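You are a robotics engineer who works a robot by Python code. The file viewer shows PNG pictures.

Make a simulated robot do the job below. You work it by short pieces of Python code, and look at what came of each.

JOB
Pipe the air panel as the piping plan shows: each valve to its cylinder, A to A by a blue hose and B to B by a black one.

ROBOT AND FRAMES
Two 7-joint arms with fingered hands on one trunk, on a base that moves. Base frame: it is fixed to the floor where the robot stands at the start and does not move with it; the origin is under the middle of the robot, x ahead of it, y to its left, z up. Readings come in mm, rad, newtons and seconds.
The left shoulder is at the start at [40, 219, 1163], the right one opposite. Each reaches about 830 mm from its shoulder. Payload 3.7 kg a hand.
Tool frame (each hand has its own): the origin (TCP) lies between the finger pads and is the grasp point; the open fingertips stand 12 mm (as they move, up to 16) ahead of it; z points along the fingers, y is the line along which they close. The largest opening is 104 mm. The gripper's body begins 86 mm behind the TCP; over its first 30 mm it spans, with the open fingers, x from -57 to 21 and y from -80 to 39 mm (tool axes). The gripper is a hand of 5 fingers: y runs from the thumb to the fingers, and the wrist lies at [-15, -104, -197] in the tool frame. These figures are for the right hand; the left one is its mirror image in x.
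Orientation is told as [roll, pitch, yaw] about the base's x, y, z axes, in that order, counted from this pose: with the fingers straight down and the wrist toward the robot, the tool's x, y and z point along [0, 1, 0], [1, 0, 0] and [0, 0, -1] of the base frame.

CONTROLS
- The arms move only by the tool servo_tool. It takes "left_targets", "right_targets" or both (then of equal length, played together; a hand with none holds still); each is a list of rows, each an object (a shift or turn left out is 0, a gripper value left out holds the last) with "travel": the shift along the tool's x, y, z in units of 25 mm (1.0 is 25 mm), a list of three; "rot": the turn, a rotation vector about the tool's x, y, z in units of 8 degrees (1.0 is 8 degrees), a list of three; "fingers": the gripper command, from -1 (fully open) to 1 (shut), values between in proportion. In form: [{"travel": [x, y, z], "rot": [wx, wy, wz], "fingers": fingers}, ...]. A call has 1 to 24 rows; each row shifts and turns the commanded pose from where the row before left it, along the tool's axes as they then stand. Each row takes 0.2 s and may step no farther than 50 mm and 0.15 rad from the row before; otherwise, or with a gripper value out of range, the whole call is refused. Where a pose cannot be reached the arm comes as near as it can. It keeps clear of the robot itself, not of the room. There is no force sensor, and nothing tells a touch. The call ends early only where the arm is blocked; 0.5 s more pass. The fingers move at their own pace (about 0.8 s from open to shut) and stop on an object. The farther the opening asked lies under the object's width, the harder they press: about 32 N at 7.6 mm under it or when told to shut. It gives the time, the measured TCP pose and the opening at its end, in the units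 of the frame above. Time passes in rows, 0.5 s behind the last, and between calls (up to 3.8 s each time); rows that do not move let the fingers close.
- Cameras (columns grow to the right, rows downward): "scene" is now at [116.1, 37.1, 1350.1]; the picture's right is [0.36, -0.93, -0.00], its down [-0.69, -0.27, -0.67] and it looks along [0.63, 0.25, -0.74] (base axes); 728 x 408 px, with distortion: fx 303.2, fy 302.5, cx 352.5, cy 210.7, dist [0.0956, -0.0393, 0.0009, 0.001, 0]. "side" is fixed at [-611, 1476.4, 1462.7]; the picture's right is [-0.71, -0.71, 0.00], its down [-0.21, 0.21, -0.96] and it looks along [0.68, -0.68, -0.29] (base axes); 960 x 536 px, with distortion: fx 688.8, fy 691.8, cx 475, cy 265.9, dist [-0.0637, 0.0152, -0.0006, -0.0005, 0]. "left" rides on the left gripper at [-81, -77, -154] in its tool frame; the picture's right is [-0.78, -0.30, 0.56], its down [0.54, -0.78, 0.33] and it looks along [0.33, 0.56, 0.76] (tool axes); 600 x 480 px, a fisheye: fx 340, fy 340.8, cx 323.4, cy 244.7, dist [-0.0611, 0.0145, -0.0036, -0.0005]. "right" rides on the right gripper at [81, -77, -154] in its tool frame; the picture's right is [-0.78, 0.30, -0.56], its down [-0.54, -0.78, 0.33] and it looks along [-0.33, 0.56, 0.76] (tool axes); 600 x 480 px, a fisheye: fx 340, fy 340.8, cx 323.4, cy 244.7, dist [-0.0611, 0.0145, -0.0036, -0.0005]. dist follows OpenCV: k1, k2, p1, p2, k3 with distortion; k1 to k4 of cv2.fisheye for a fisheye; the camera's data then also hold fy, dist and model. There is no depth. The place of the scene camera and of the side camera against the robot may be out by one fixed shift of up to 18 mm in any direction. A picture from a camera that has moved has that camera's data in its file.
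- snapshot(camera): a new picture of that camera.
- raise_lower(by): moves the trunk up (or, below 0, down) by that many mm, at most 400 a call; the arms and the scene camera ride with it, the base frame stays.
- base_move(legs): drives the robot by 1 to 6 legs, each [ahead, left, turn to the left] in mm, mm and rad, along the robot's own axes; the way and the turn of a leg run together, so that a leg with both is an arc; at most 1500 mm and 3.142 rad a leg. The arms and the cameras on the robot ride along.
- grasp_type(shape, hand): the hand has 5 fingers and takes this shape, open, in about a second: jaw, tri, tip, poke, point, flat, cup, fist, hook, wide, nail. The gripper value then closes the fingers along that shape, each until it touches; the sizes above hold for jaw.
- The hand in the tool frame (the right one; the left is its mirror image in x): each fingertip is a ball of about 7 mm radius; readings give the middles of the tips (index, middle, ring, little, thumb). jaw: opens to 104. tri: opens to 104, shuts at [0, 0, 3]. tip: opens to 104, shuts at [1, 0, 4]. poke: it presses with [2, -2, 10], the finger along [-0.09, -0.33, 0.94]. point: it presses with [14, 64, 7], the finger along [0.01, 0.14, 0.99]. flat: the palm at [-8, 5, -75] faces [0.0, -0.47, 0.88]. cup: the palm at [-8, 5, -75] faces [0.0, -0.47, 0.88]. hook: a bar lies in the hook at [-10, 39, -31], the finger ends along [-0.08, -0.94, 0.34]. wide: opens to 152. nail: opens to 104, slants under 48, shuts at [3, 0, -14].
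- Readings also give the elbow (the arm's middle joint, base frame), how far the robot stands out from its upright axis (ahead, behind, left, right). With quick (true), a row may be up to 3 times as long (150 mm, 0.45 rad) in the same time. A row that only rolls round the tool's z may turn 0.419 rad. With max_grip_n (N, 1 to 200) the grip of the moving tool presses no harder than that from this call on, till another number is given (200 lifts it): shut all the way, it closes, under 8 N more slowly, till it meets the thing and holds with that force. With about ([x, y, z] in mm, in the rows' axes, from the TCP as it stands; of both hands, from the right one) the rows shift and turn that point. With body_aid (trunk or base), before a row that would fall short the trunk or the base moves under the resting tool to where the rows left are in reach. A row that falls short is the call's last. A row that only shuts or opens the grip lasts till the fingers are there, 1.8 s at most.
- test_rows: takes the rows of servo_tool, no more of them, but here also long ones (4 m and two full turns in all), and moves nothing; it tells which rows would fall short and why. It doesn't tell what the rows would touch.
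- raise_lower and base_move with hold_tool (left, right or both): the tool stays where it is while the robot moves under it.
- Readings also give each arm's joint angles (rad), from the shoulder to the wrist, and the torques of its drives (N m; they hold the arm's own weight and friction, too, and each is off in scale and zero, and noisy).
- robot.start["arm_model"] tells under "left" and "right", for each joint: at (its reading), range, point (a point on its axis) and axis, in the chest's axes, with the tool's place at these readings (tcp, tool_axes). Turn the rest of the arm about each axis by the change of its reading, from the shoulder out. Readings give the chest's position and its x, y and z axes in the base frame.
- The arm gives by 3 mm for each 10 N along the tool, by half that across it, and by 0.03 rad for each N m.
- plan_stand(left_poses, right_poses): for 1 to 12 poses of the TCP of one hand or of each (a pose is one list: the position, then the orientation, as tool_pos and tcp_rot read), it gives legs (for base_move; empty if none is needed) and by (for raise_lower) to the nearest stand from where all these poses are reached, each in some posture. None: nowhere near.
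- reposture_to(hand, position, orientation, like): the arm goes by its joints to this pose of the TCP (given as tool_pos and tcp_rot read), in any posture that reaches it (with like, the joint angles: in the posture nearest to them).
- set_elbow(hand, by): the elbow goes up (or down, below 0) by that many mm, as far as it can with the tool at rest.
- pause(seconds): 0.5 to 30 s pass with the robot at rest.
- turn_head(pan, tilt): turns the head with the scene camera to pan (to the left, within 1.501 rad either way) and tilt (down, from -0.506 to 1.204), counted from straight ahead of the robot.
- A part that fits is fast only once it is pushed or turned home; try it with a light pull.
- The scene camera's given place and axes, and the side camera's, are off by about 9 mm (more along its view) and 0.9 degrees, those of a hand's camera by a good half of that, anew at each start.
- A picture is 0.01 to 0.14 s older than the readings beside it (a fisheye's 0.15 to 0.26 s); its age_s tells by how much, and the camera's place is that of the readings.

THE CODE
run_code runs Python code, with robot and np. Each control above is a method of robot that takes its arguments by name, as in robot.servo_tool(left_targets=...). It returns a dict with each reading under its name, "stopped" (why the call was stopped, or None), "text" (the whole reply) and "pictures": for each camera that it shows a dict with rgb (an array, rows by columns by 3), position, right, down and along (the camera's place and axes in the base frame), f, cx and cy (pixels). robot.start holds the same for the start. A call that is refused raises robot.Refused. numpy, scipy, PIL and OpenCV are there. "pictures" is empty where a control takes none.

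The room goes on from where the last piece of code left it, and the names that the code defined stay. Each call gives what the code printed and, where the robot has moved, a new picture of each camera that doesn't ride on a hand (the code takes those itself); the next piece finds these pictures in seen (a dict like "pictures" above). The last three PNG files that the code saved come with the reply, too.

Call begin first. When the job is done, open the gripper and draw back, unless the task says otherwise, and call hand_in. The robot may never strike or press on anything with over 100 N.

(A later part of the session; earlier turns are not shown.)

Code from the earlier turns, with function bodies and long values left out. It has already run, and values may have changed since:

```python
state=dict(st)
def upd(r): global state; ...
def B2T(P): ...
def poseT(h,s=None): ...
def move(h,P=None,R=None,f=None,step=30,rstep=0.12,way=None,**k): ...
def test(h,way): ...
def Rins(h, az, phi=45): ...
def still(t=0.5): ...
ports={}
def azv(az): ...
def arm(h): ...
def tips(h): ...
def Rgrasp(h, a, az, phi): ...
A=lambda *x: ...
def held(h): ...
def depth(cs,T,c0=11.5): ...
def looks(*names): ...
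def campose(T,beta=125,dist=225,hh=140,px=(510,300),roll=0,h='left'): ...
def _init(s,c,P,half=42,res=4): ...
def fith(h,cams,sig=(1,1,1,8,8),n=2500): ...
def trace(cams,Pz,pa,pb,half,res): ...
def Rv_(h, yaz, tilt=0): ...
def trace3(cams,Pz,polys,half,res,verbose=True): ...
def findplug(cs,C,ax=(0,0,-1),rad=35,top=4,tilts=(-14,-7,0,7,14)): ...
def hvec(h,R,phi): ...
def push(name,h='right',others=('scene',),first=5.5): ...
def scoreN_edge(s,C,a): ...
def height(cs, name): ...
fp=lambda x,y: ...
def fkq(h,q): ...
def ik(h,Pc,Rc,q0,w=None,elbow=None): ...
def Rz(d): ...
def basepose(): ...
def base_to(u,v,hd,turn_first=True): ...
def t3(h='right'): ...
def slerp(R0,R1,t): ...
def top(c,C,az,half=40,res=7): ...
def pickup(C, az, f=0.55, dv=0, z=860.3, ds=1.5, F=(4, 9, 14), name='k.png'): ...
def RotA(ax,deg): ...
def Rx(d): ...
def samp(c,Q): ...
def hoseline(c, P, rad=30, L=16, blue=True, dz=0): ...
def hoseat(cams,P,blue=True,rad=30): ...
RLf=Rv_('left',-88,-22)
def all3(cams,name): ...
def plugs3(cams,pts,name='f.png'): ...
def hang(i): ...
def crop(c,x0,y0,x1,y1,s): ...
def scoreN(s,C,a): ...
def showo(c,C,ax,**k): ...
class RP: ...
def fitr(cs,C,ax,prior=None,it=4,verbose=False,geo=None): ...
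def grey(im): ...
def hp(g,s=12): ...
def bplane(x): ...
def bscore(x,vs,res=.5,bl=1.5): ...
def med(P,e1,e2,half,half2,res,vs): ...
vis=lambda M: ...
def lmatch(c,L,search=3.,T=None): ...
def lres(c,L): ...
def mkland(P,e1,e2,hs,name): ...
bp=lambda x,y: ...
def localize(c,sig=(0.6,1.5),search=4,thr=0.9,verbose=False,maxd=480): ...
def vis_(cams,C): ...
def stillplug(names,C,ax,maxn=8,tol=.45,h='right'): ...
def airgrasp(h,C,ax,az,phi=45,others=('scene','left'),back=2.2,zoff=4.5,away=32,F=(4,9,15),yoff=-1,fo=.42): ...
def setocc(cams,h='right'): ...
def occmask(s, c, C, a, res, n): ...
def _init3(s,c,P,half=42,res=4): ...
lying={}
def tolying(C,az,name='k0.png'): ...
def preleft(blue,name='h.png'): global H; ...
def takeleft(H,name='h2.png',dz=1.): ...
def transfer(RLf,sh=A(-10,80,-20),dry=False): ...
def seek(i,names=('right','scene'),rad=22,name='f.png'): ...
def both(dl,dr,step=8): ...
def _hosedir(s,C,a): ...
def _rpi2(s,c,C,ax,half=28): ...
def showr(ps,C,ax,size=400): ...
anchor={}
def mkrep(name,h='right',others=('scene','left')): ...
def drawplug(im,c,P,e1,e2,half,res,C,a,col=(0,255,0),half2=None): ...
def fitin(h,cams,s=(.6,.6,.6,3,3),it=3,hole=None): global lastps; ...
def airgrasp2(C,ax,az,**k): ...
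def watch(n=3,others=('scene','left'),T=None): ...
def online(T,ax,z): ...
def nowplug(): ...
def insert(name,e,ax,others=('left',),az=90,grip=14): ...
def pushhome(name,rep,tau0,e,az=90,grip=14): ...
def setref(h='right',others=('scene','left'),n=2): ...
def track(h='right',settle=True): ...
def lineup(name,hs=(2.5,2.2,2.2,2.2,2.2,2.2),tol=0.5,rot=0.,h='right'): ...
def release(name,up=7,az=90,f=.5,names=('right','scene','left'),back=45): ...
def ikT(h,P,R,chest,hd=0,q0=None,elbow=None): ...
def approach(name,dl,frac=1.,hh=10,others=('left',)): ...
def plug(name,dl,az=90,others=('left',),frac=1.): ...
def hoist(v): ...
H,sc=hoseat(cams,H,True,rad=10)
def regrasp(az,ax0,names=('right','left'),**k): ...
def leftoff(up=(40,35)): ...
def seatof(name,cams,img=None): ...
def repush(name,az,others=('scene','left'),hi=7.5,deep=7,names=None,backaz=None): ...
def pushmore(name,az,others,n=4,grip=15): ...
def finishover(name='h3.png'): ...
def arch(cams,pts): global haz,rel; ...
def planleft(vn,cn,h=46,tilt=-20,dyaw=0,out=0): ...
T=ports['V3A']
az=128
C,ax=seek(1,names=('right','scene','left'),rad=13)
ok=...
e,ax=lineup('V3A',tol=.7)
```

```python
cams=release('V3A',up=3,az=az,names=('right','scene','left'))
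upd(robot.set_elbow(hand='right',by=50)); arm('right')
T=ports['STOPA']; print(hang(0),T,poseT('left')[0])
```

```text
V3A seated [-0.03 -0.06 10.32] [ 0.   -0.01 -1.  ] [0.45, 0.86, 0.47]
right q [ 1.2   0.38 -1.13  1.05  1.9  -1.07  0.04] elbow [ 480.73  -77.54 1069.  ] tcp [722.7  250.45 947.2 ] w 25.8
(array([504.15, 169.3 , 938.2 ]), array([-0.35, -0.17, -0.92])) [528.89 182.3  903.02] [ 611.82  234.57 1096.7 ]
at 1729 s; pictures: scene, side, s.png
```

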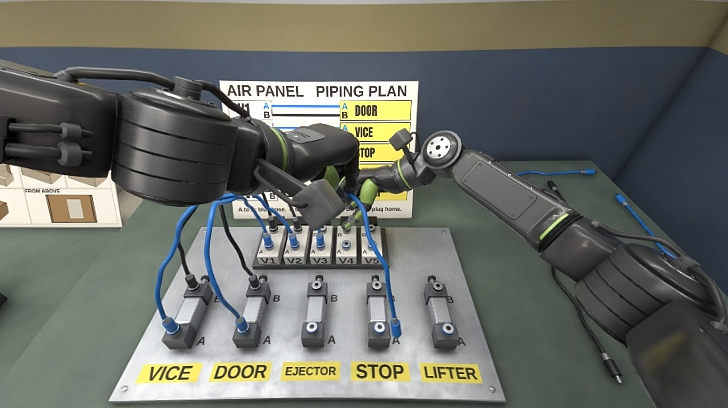

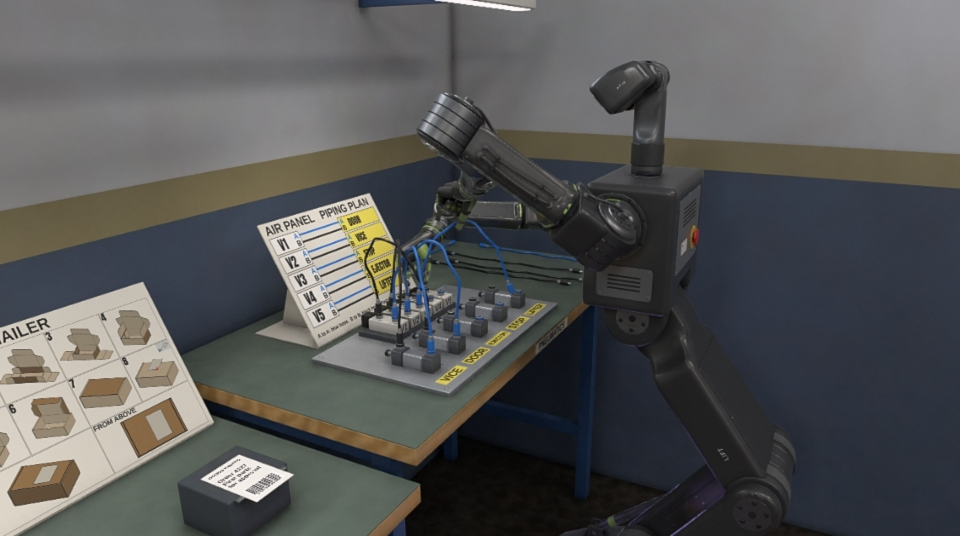

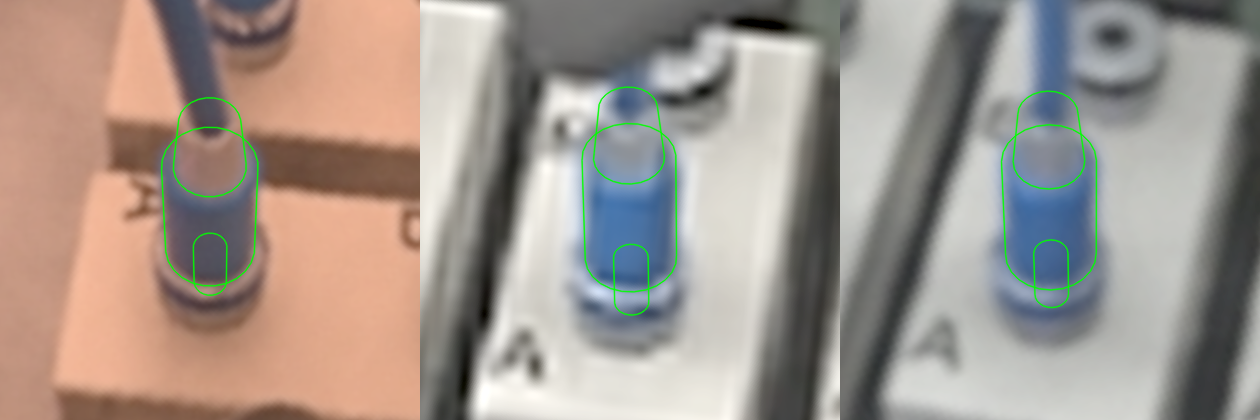

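```python
az=110; C0=hang(0)[0]
move('right',way=[(A(720,170,985),Rins('right',122,45)),(A(620,90,990),Rins('right',112,45)),(C0+A(0,0,35)-75*azv(az),Rins('right',az,45))],step=25); arm('right'); still(1)
C,ax=seek(0,names=('right','scene','left'),rad=14)
Rg=Rgrasp('right',ax,az,45); print(test('right',[(C,Rg),(T+A(0,0,12),Rins('right',az,45))]).split('\n')[0])
```

```text
right q [ 0.88  1.35 -1.06  2.23  1.72 -0.6   0.57] elbow [ 273.69 -281.73 1124.2 ] tcp [529.54  98.17 974.8 ] w 25.8
expected [502.69 167.06 937.78] [-0.34 -0.17 -0.92] found [511.31 160.99 937.48] [-0.31 -0.19 -0.93] [125, 112, 70]
[511.03 160.86 935.91] [-0.28 -0.18 -0.94] [0.39, 0.67, 0.46]
every row is in reach
at 1735 s; pictures: scene, side, e_f.png, f.png
```

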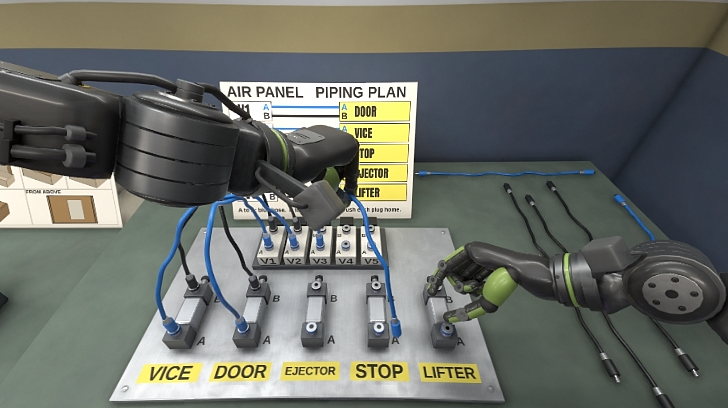

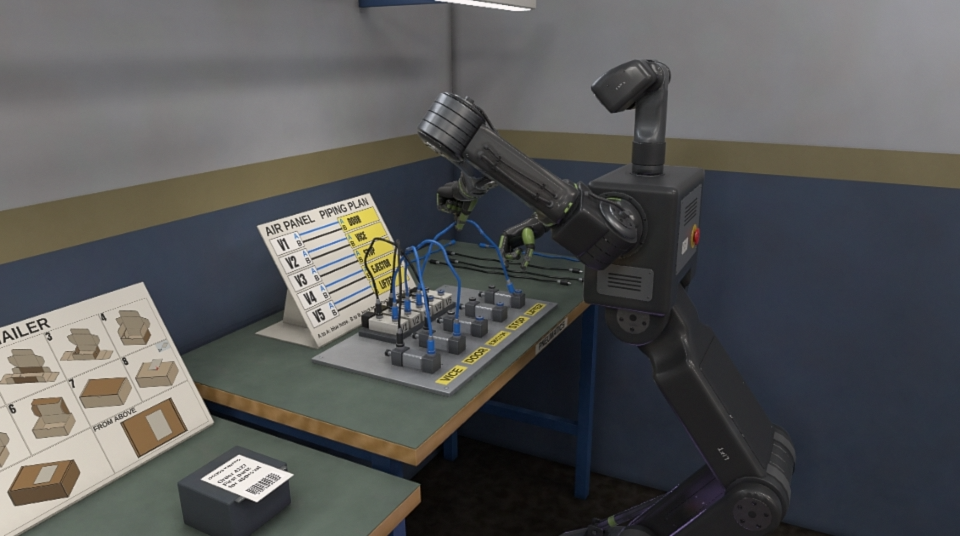

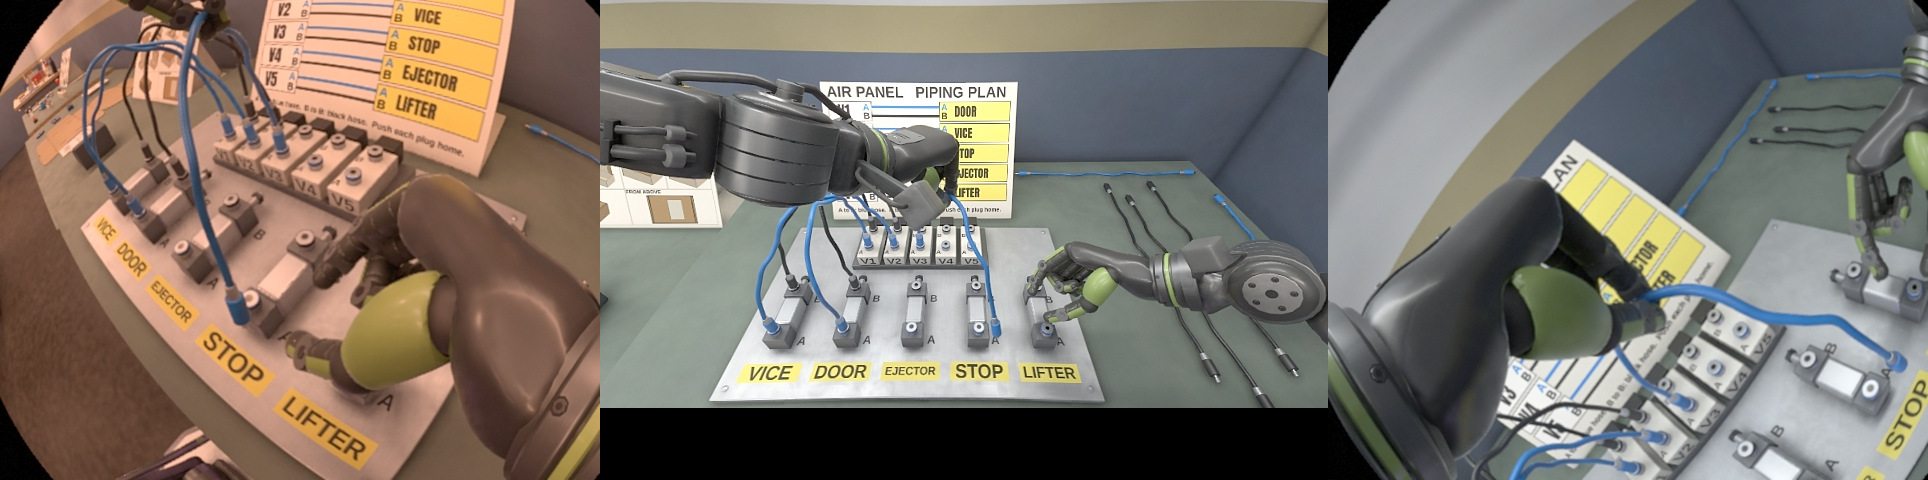

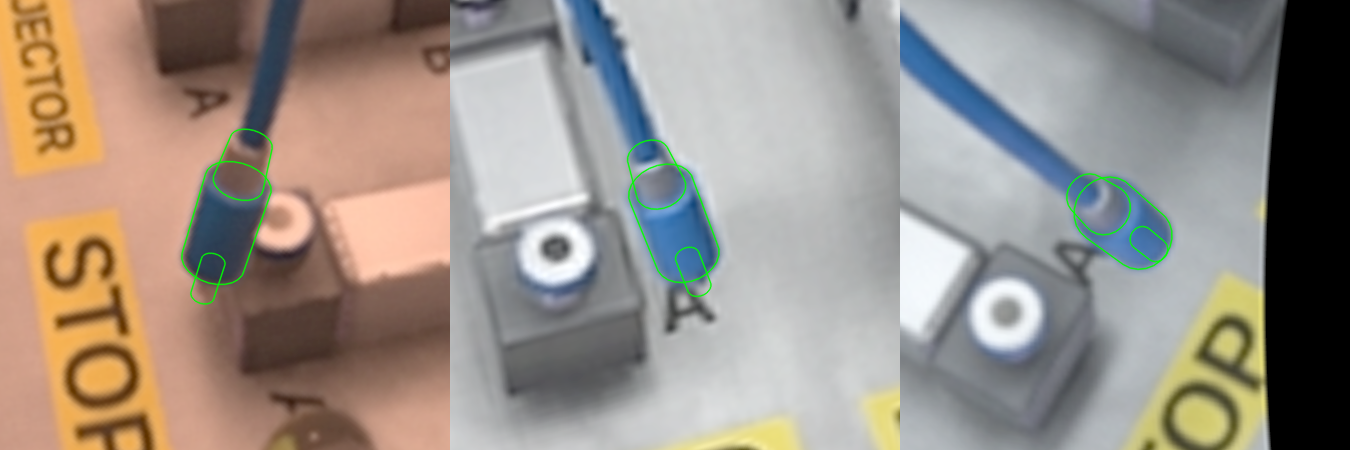

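```python
def plug(name,dl,az=90,others=('left',),frac=1.):
    C,ax=approach(name,dl,frac,others=others)
    for k in range(2):
        if held('right')<18: print('weak grip',tips('right')[0].ravel()); return False
        e,ax=lineup(name,tol=.65)
        if np.hypot(*e[:2])<.8: return insert(name,e,ax,others=others,az=az)
        if k==0: anchor['right']=None; setref(others=others)
    return False
upd(robot.set_elbow(hand='right',by=-50)); ax0=ax.copy()
ok=airgrasp2(C,ax,az,others=('scene','left'),zoff=5.0,back=2.8,F=(4,8,10)); print(ok); arm('right')
if ok: ok=plug('STOPA',dl=A(-3,-2,-7),az=az,others=('scene','left'),frac=1); print(ok)
```

```text
near [511.07 161.05 935.86] (array([20.93, -1.29, 28.81]), 45.2, -0.3) [0.61, 0.51, 0.44]
in [510.91 161.23 935.8 ] (array([-2.  , -0.86,  6.97]), 44.8, -0.3) [0.51, 0.54, 0.42]
F 4 [  0.4  12.8   4.3  -0.2 -11.5   2.4] 8.4
F 8 [  0.4  12.8   4.3   0.4 -11.3   3.4] 6.5
F 10 [  1.8  11.9   4.    1.  -10.4   2.7] 6.4
held [array([-1.3 ,  1.55,  7.13]), 43.9, -0.5] [0.54, 1.04, 0.46]
anchor 4.082438797892412
True
right q [ 0.76  0.93 -0.82  2.19  1.4  -1.19  1.03] elbow [ 348.78 -219.46 1028.  ] tcp [513.64 159.71 942.1 ] w 7.4
ref 1746.2 [ 0.01 -0.01 -1.  ] [array([-1.78,  1.43,  7.25]), 44.8, -0.1] [0.58, 0.79, 0.55] [1.35 1.44 4.1 ] -4.4
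ref 1746.9 [ 0.02 -0.01 -1.  ] [array([-1.75,  1.47,  7.27]), 44.6, 0.2] [0.54, 0.83, 0.61] [1.37 1.46 4.11] -4.4
start [ 0.02 -0.01 -1.  ] [array([-1.77,  1.47,  7.28]), 44.7, 0.1] [0.56] [ 0.54 -0.8   8.11]
1748.0 [ 0.02 -0.01 -1.  ] [44.8, 0.0] [0.51] off line [-0.06 -0.33  2.26]
a by hand [ 0.54  0.49 -1.89] seen [ 0.29  0.11 -1.74] ax [ 0.   -0.03 -1.  ] [array([-1.62,  1.48,  7.22]), 45.8, -1.1] F [-0.5  -0.61 -1.59] [  1.8  11.9   4.    1.1 -10.8   2.7]
p0 by hand [ 0.66 -1.85 -5.05] seen [ 0.17 -0.06 -4.34] ax [-0.02  0.03 -1.  ] [array([-0.65,  1.44,  6.84]), 41.8, -1.1] F [-0.48 -0.16 -6.63] [  1.8  11.9   4.    0.7 -10.1   3. ]
p1 by hand [-0.33  0.66 -6.57] seen [ 0.14  0.01 -5.6 ] ax [ 0.  0. -1.] [array([0.05, 1.63, 6.15]), 44.1, -1.0] F [ -1.26   0.08 -12.01] [  1.8  11.9   4.    1.9 -10.2   3. ]
p2 by hand [  0.45   0.14 -10.48] seen [  0.22   0.04 -10.01] ax [-0. -0. -1.] [array([0.45, 1.57, 5.87]), 44.4, -1.5] F [ -0.66   0.44 -13.61] [  1.8  11.9   4.    1.9 -10.2   3. ]
p3 by hand [  0.19  -0.   -13.19] seen [  0.01   0.19 -10.16] ax [-0.01 -0.   -1.  ] [array([2.68, 1.64, 3.82]), 44.2, -1.8] F [ -0.57   2.1  -16.48] [  2.7  12.2   3.9   1.9 -10.2   3. ]
True
at 1756 s; pictures: scene, side, r.png, l.png, p.png
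```

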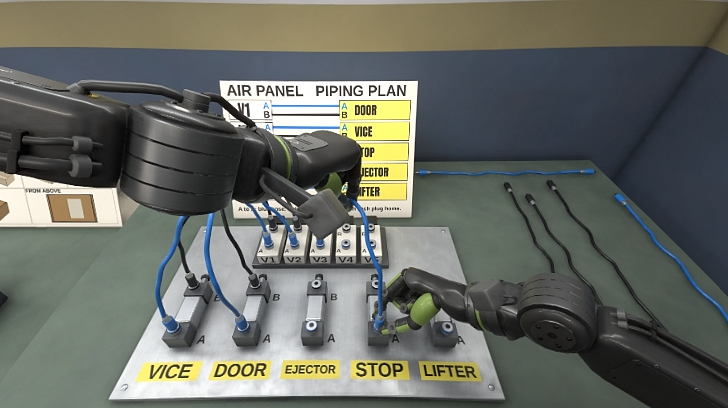

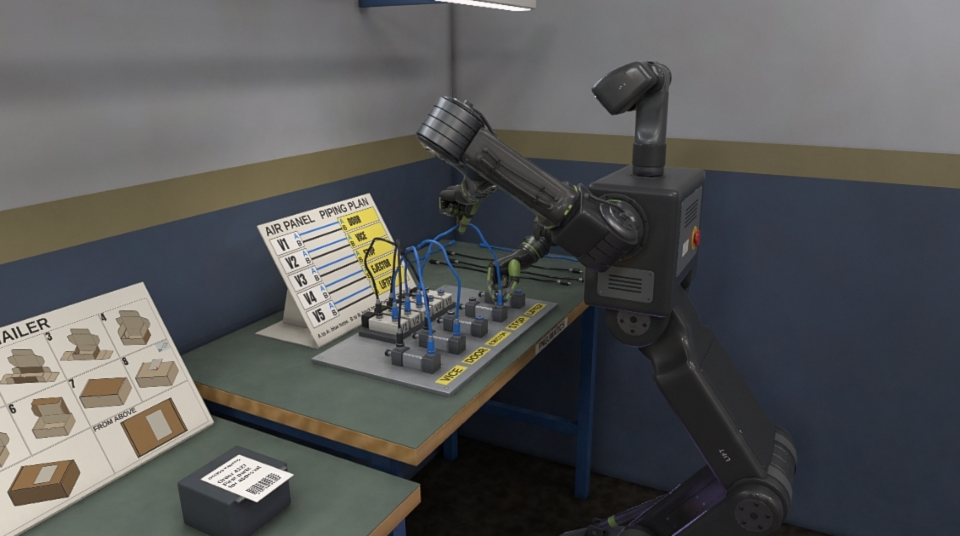

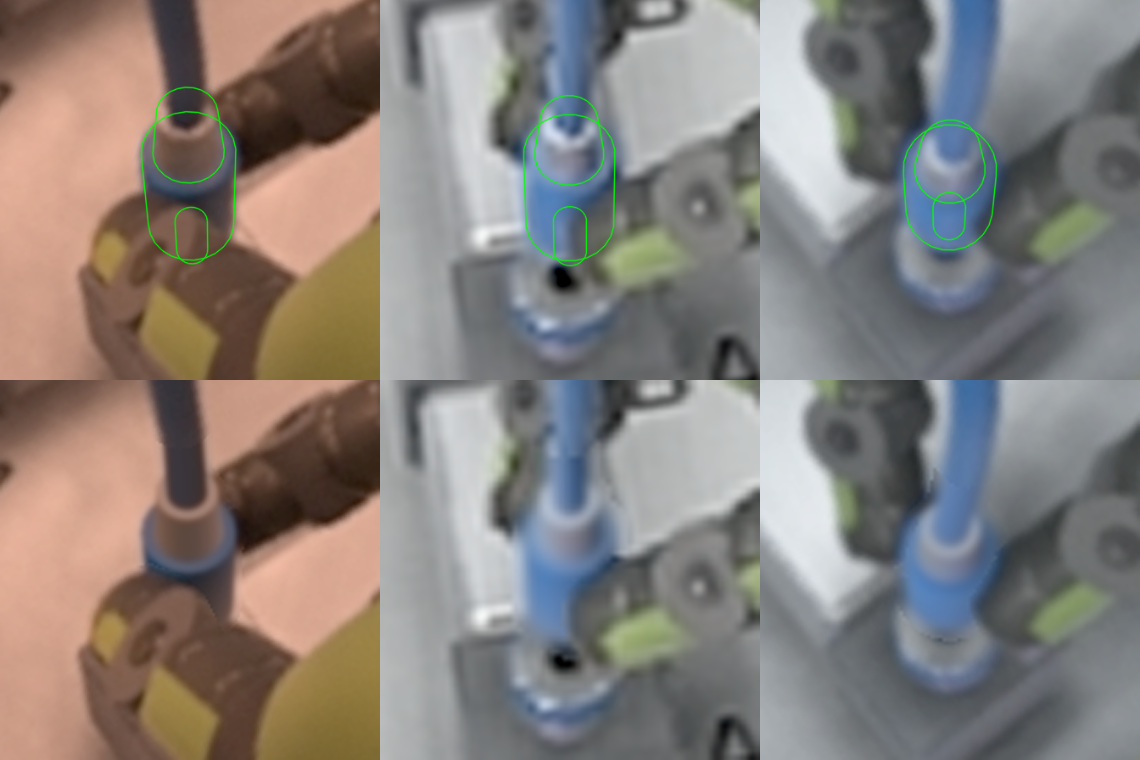

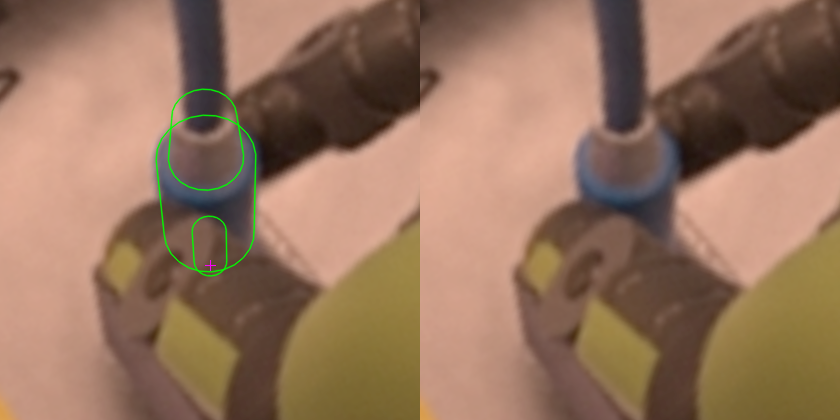

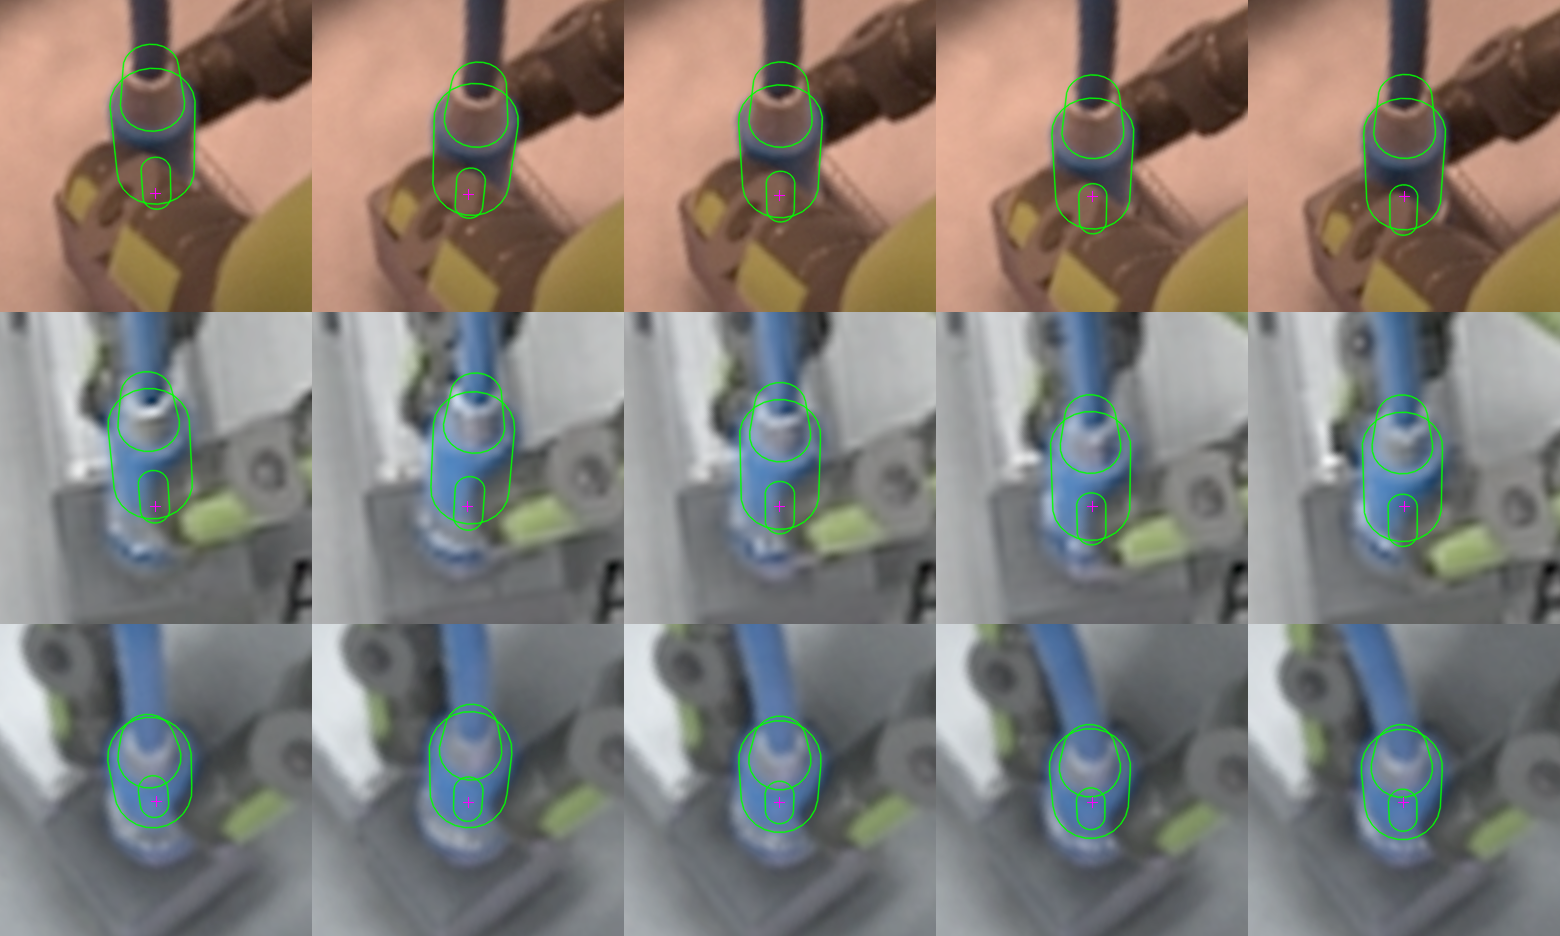

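```python
cams=release('STOPA',up=5,az=az,names=('right','scene','left'))
leftoff()
move('right',A(560,60,1030),Rins('right',95,45)); 
move('left',A(600,290,1260),Rv_('left',-70,-20),step=20); arm('left')
base_to(130,200,0); arm('right')
if B2T(state['right_elbow'])[2]>1100: upd(robot.set_elbow(hand='right',by=float(1060-B2T(state['right_elbow'])[2]))); arm('right')
C,az=tolying(*lying['k4'])
```

```text
STOPA seated [ 0.18 -0.02 10.04] [-0.   -0.01 -1.  ] [0.49, 0.93, 0.65]
left q [ 2.23  0.8  -1.66  1.72  2.35 -0.9  -0.29] elbow [ 386.2  673.2 1315. ] tcp [ 598.09  291.26 1259.7 ] w 23.9
base (array([ 129.02,  201.06, 1170.9 ]), np.float64(0.22994880404120466)) [497.0, 339.0, 497.0, 605.0]
right q [ 0.55  1.42 -0.53  2.28  1.56 -0.71  0.95] elbow [ 215.07 -324.67 1127.9 ] tcp [ 527.3    20.74 1030.2 ] w 28.2
right q [ 0.26  1.19 -0.12  2.28  1.48 -0.96  0.93] elbow [ 221.22 -310.03 1062.6 ] tcp [ 529.07   22.08 1029.  ] w 28.2
miss right [0.07 2.7  2.2 ] 0.3
right q [ 0.44  1.19 -0.18  1.26  1.79 -1.83 -1.66] elbow [ 239.99 -309.18 1065.5 ] tcp [ 506.02 -287.61  904.  ] w 22.4
[ 504.82 -288.83  856.2 ] 178.4356552584623 76.82595512014102
at 1780 s; pictures: scene, side, s.png, k0.png
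```

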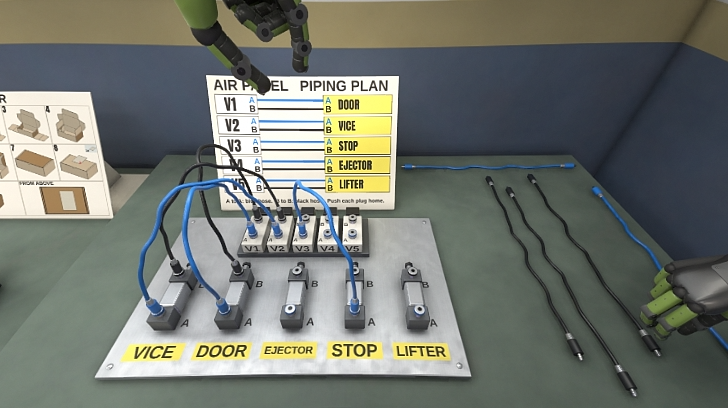

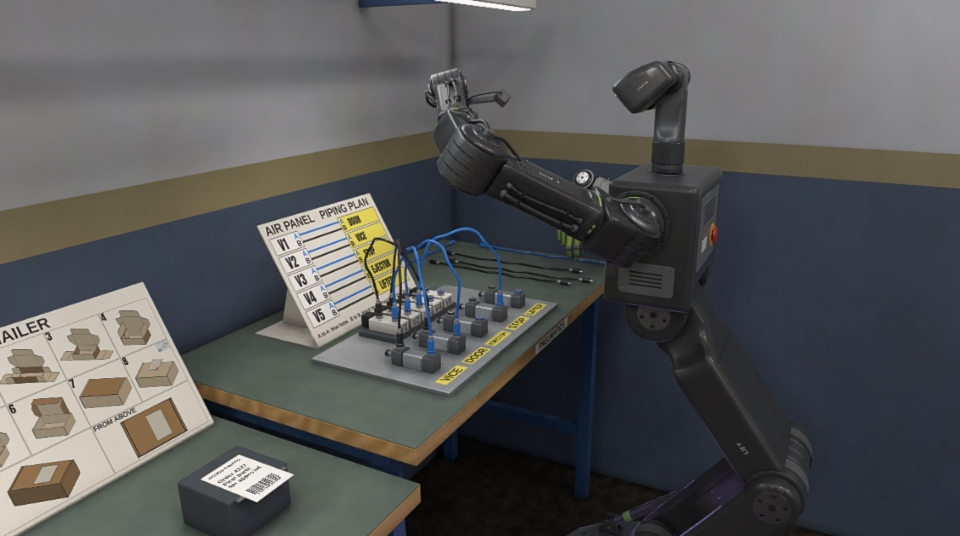

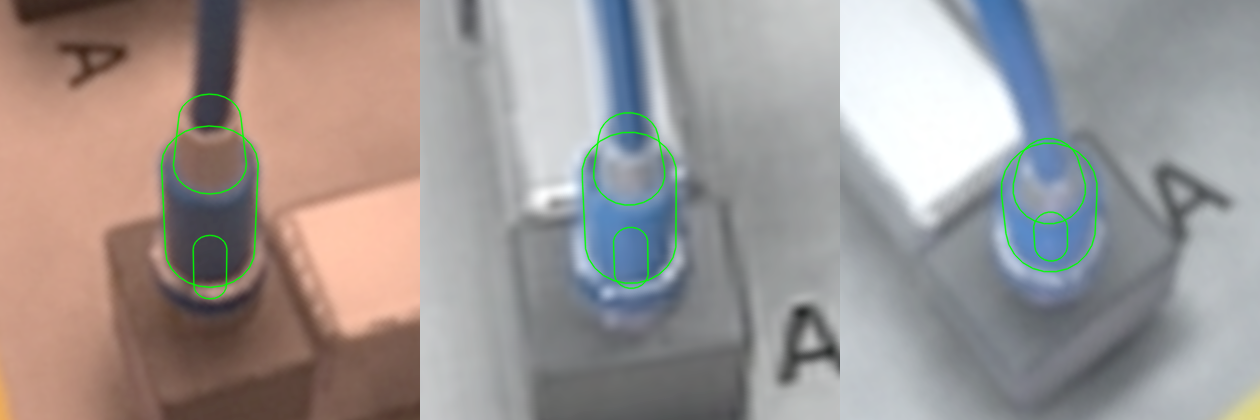

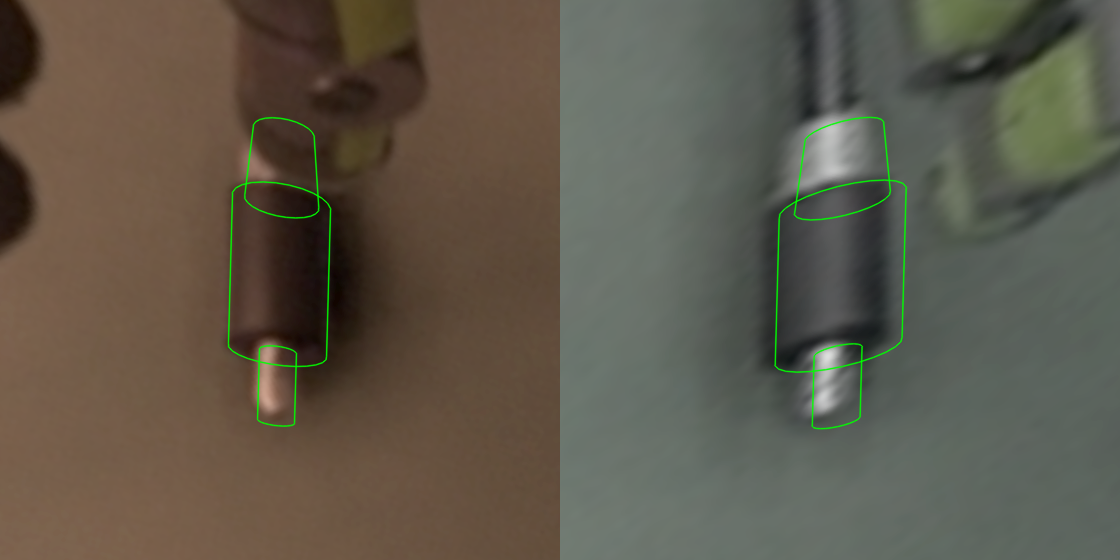

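```python
pickup(C+A(.6,.5,0),az,f=.55)
if held('right')>19 and hoist(-310):
    upd(robot.set_elbow(hand='right',by=-65)); arm('right'); preleft(False)
```

```text
plug [ 506.5  -286.46  856.2 ] 178.92301674632085 91.71041798896748 cam-tool [-0.57 -0.47  0.74]
down [ 510.46 -286.77  861.5 ] [  9.1  18.5   4.4  -8.5  18.7   4.8  -0.3 -19.7   2.5] [ 0.59  1.18 -2.21]
4 [  9.4  15.    4.4  -9.5  12.8   2.8  -0.1 -13.4   2.5] 17.2
9 [  8.   12.8   2.2  -8.   12.3   2.8   0.6 -11.    2.4] 14.7
14 [  7.8  11.8   2.9  -8.4  11.2   2.9   0.6 -11.    2.4] 13.1
up [  9.5  12.5   3.4  -8.4  11.2   2.9   0.  -11.8   1.6] 12.7
miss right [-2.22  1.67 -1.9 ] 0.2
miss right [ 4.05 -3.24 -2.1 ] 0.1
miss right [-1.    3.79  2.2 ] 0.1
miss right [ 0.15  0.84 -3.3 ] 0.3
miss right [-1.87 -1.08  2.4 ] 0.3
[  9.4  12.6   3.8  -9.6  12.    4.    0.1 -11.3   1.6]
right q [ 1.46  0.9  -0.34  1.56  1.48 -1.13  1.52] elbow [ 372.01 -259.08 1171.1 ] tcp [ 661.87  -68.92 1447.6 ] w 9.7
right q [ 1.41  0.68 -0.04  1.55  1.26 -1.38  1.48] elbow [ 418.69 -214.8  1154.9 ] tcp [ 662.36  -69.7  1449.  ] w 8.3
left q [ 1.81  0.08 -1.4   1.58  0.81 -1.07  2.37] elbow [ 475.34  429.49 1252.6 ] tcp [ 653.64   -9.31 1229.6 ] w 34.6
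[ 684.88  -74.13 1230.  ] [array([14.3, -1.2, -0.1]), array([27.7,  0.2, -0. ])]
[ 683.16  -73.69 1230.  ] [array([16.9, -0.8,  0. ]), array([27.4,  0.5, -0. ])]
[ 682.81  -73.27 1230.  ] [array([16.7, -0.8,  0. ]), array([27.3,  0.2, -0. ])]
at 1814 s; pictures: scene, side, k.png, h.png
```

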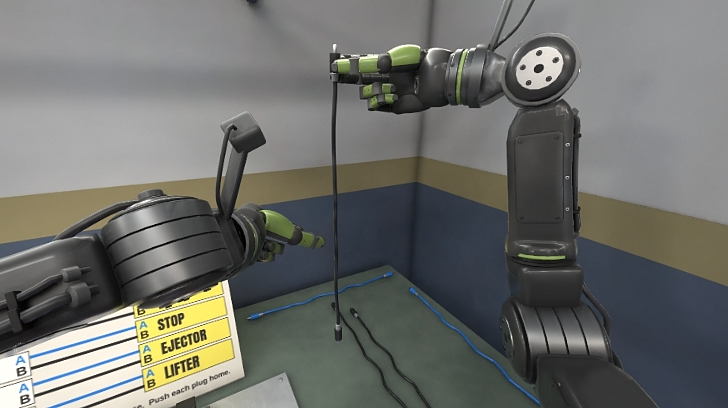

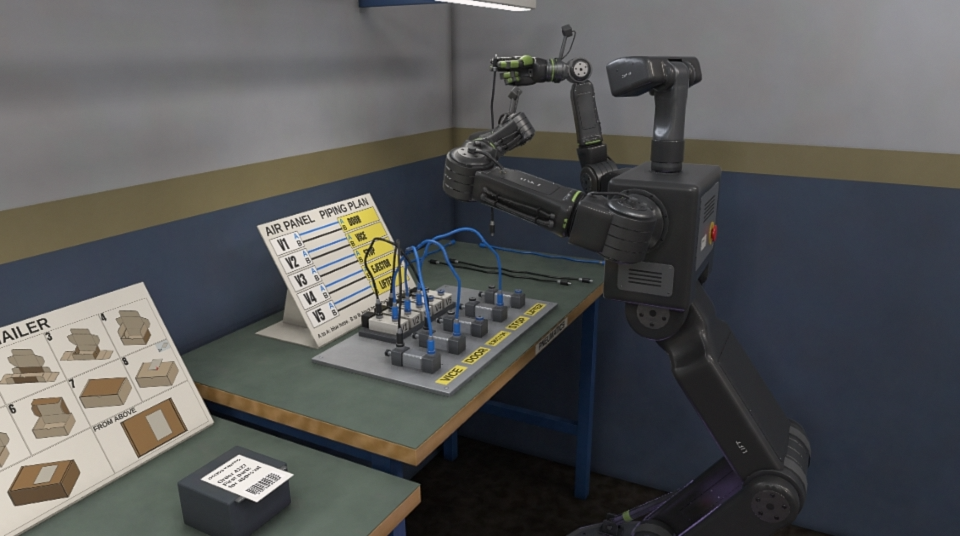

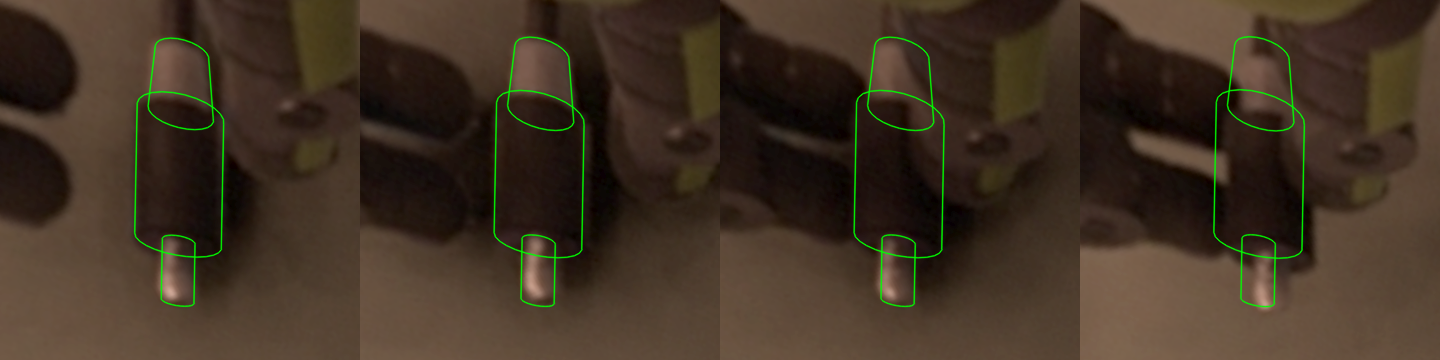

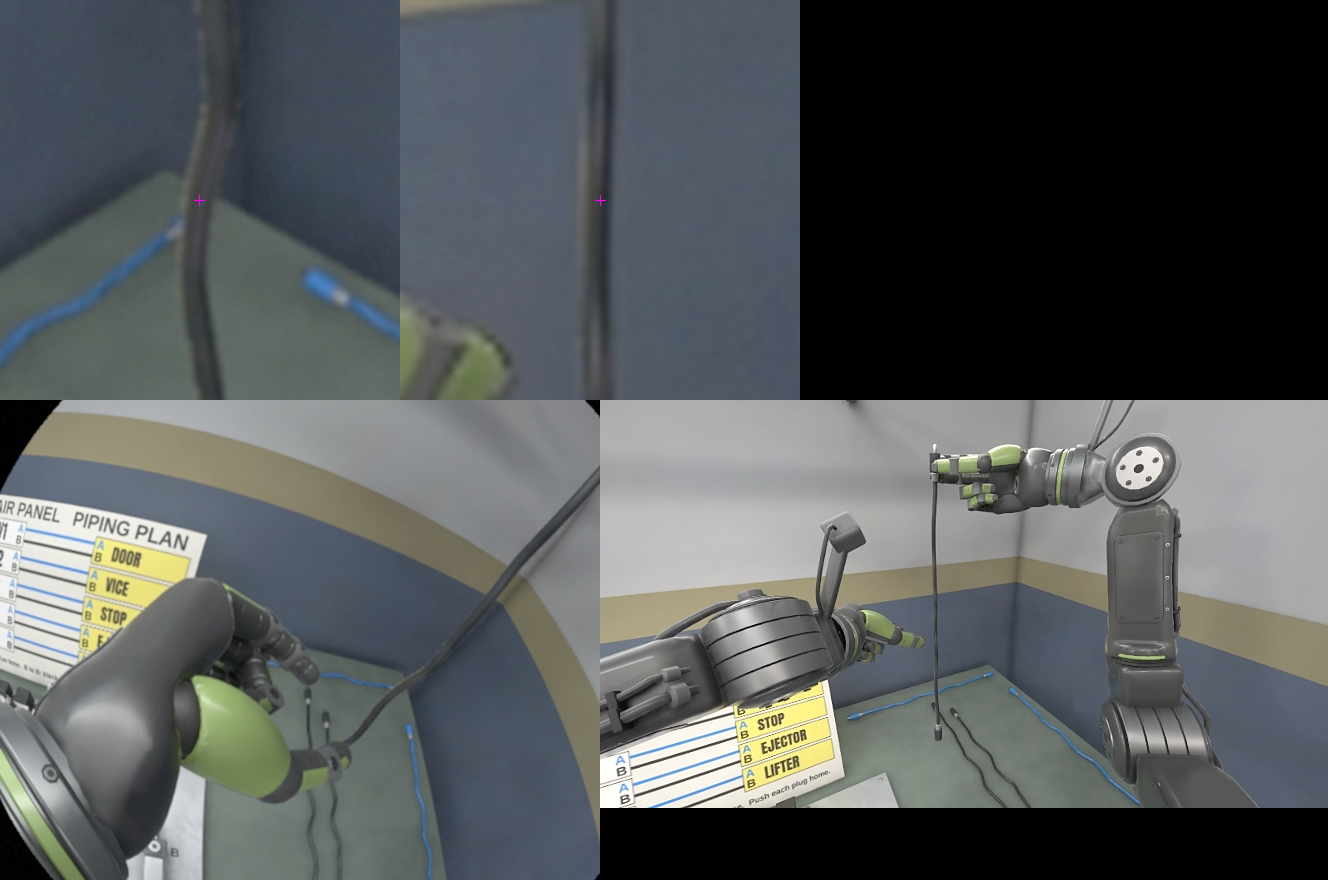

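```python
takeleft(H+A(0,.5,0)); okd=transfer(RLf,dry=True); print(okd)
```

```text
[-2.1  4.8  3.6  0.2 -4.9  3.4] 0.0
left q [ 1.86 -0.13 -1.46  1.24  0.86 -0.94  2.31] elbow [ 465.74  360.8  1260.  ] tcp [ 683.47  -71.13 1231.7 ] w 0.0
every row is in reach
every row is in reach
True
at 1821 s; pictures: scene, side, h2.png
```

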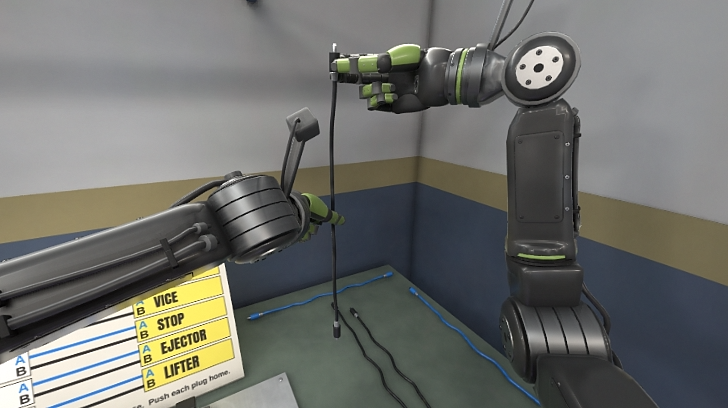

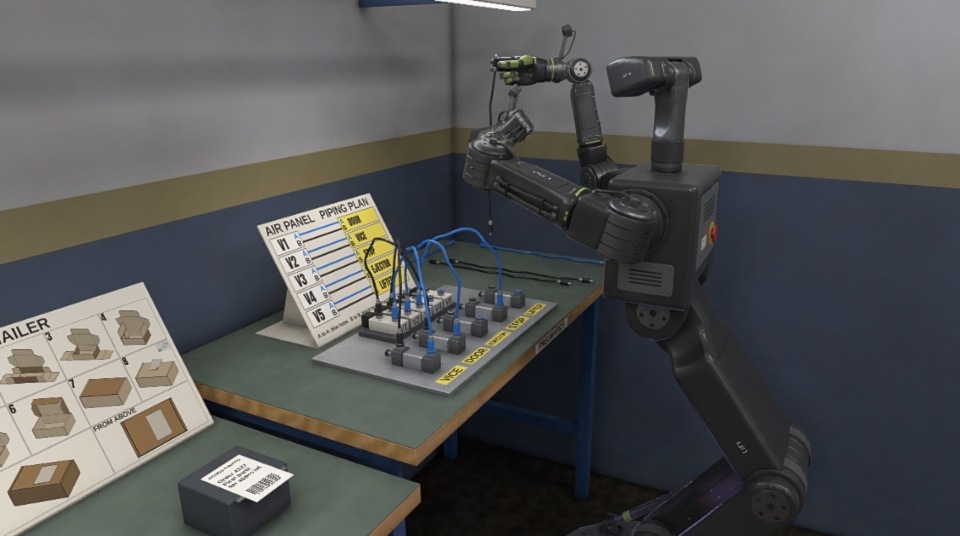

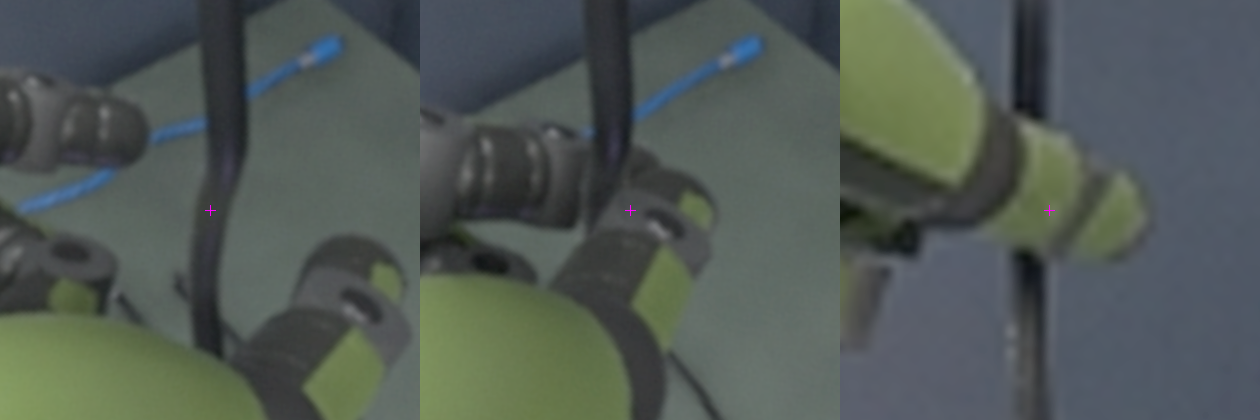

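```python
cams=finishover()
```

```text
[  9.3  11.8   5.   -9.3   9.6   4.4   0.  -10.9   3.2]
left q [ 1.83 -0.15 -1.29  0.59  2.23 -1.15 -0.79] elbow [ 465.33  356.74 1257.7 ] tcp [ 673.38    7.03 1211.4 ] w 0.0
right q [ 0.36 -0.04  0.46  1.77  2.52 -1.55 -1.  ] elbow [299.55  -8.34 881.  ] tcp [ 484.53    9.45 1159.5 ] w 6.2
right q [-0.01  0.59  0.58  2.05  2.15 -0.86 -0.18] elbow [ 185.81 -200.8   913.8 ] tcp [ 541.73  -90.44 1159.1 ] w 32.2
right q [ 0.6   1.31 -0.29  1.87  1.76 -1.02  0.67] elbow [ 237.88 -317.11 1112.6 ] tcp [ 610.71  -91.24 1080.8 ] w 32.2
right q [ 0.5   1.11 -0.03  1.87  1.6  -1.23  0.7 ] elbow [ 254.92 -300.04 1055.8 ] tcp [ 609.48  -90.13 1080.7 ] w 32.2
at 1840 s; pictures: scene, side, h3.png
```

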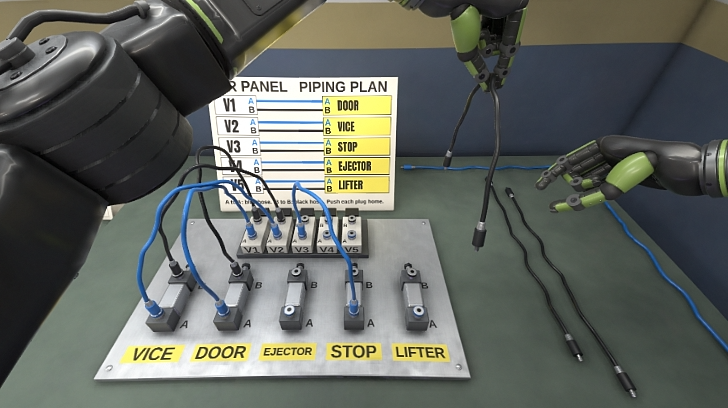

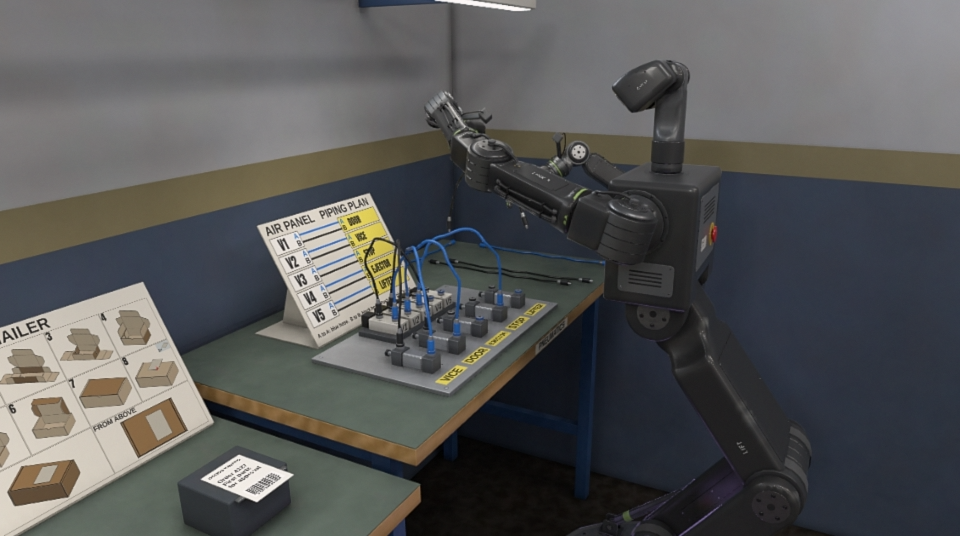

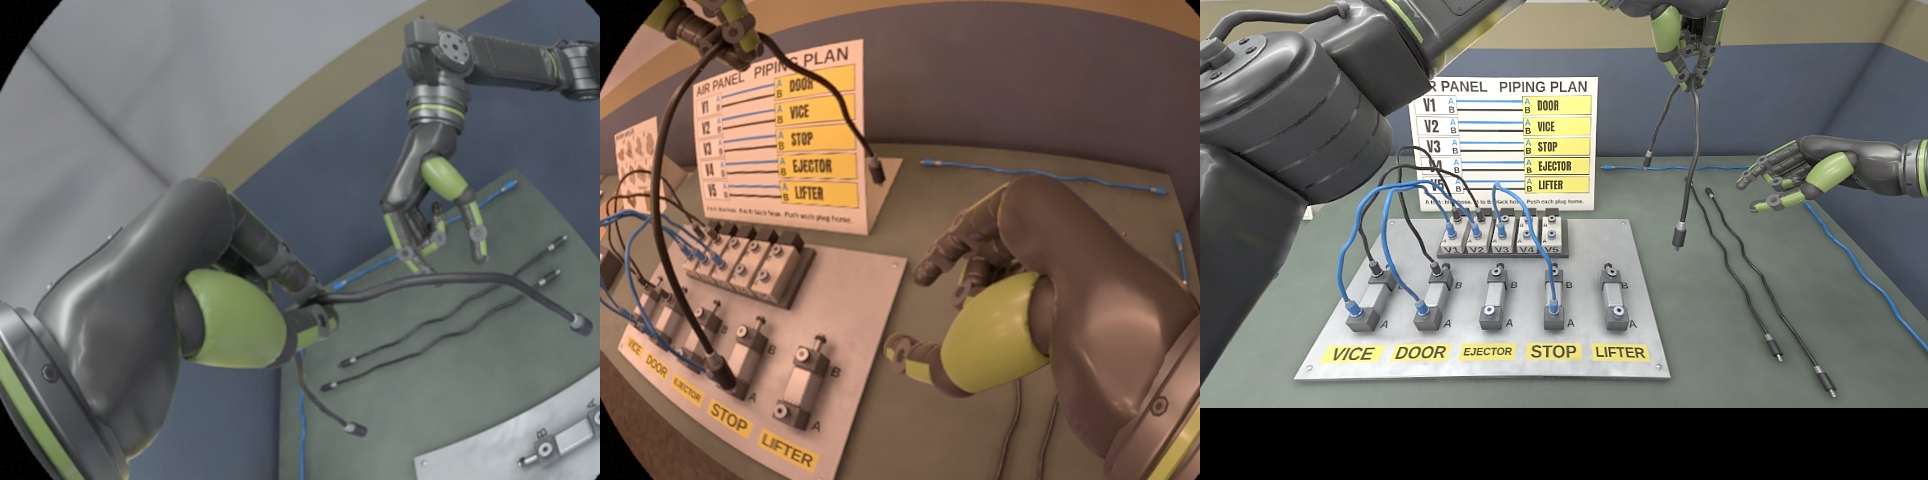

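```python
arch(cams,[[(582,325),(123,377),(479,238)],[(357,429),(277,172),(447,160)]])
Pt,Rt=planleft('V3B','STOPB',out=10)
```

```text
[ 537.4    24.14 1069.81] [-0.39  0.04 -0.92] [76, 117, 153] rel left [-135.75   15.47 -141.19] 196.4756794535418
[ 769.48    4.25 1031.19] [-0.04 -0.   -1.  ] [79, 111, 119] rel left [  96.33   -4.42 -179.81] 204.0340528149419
span 236.10783427724192 hose az minus left yaw 82.80352801305696
yaw -44.06238052964231 left [ 674.56  224.86 1136.86] far [742.66 293.59 957.23] [-0.05  0.   -1.  ] near [562.18 146.41 996.08] [-0.33 -0.22 -0.92] port [603.96 182.3  903.12] mid [669.41 234.82 907.17]
at 1840 s; pictures: f.png
```

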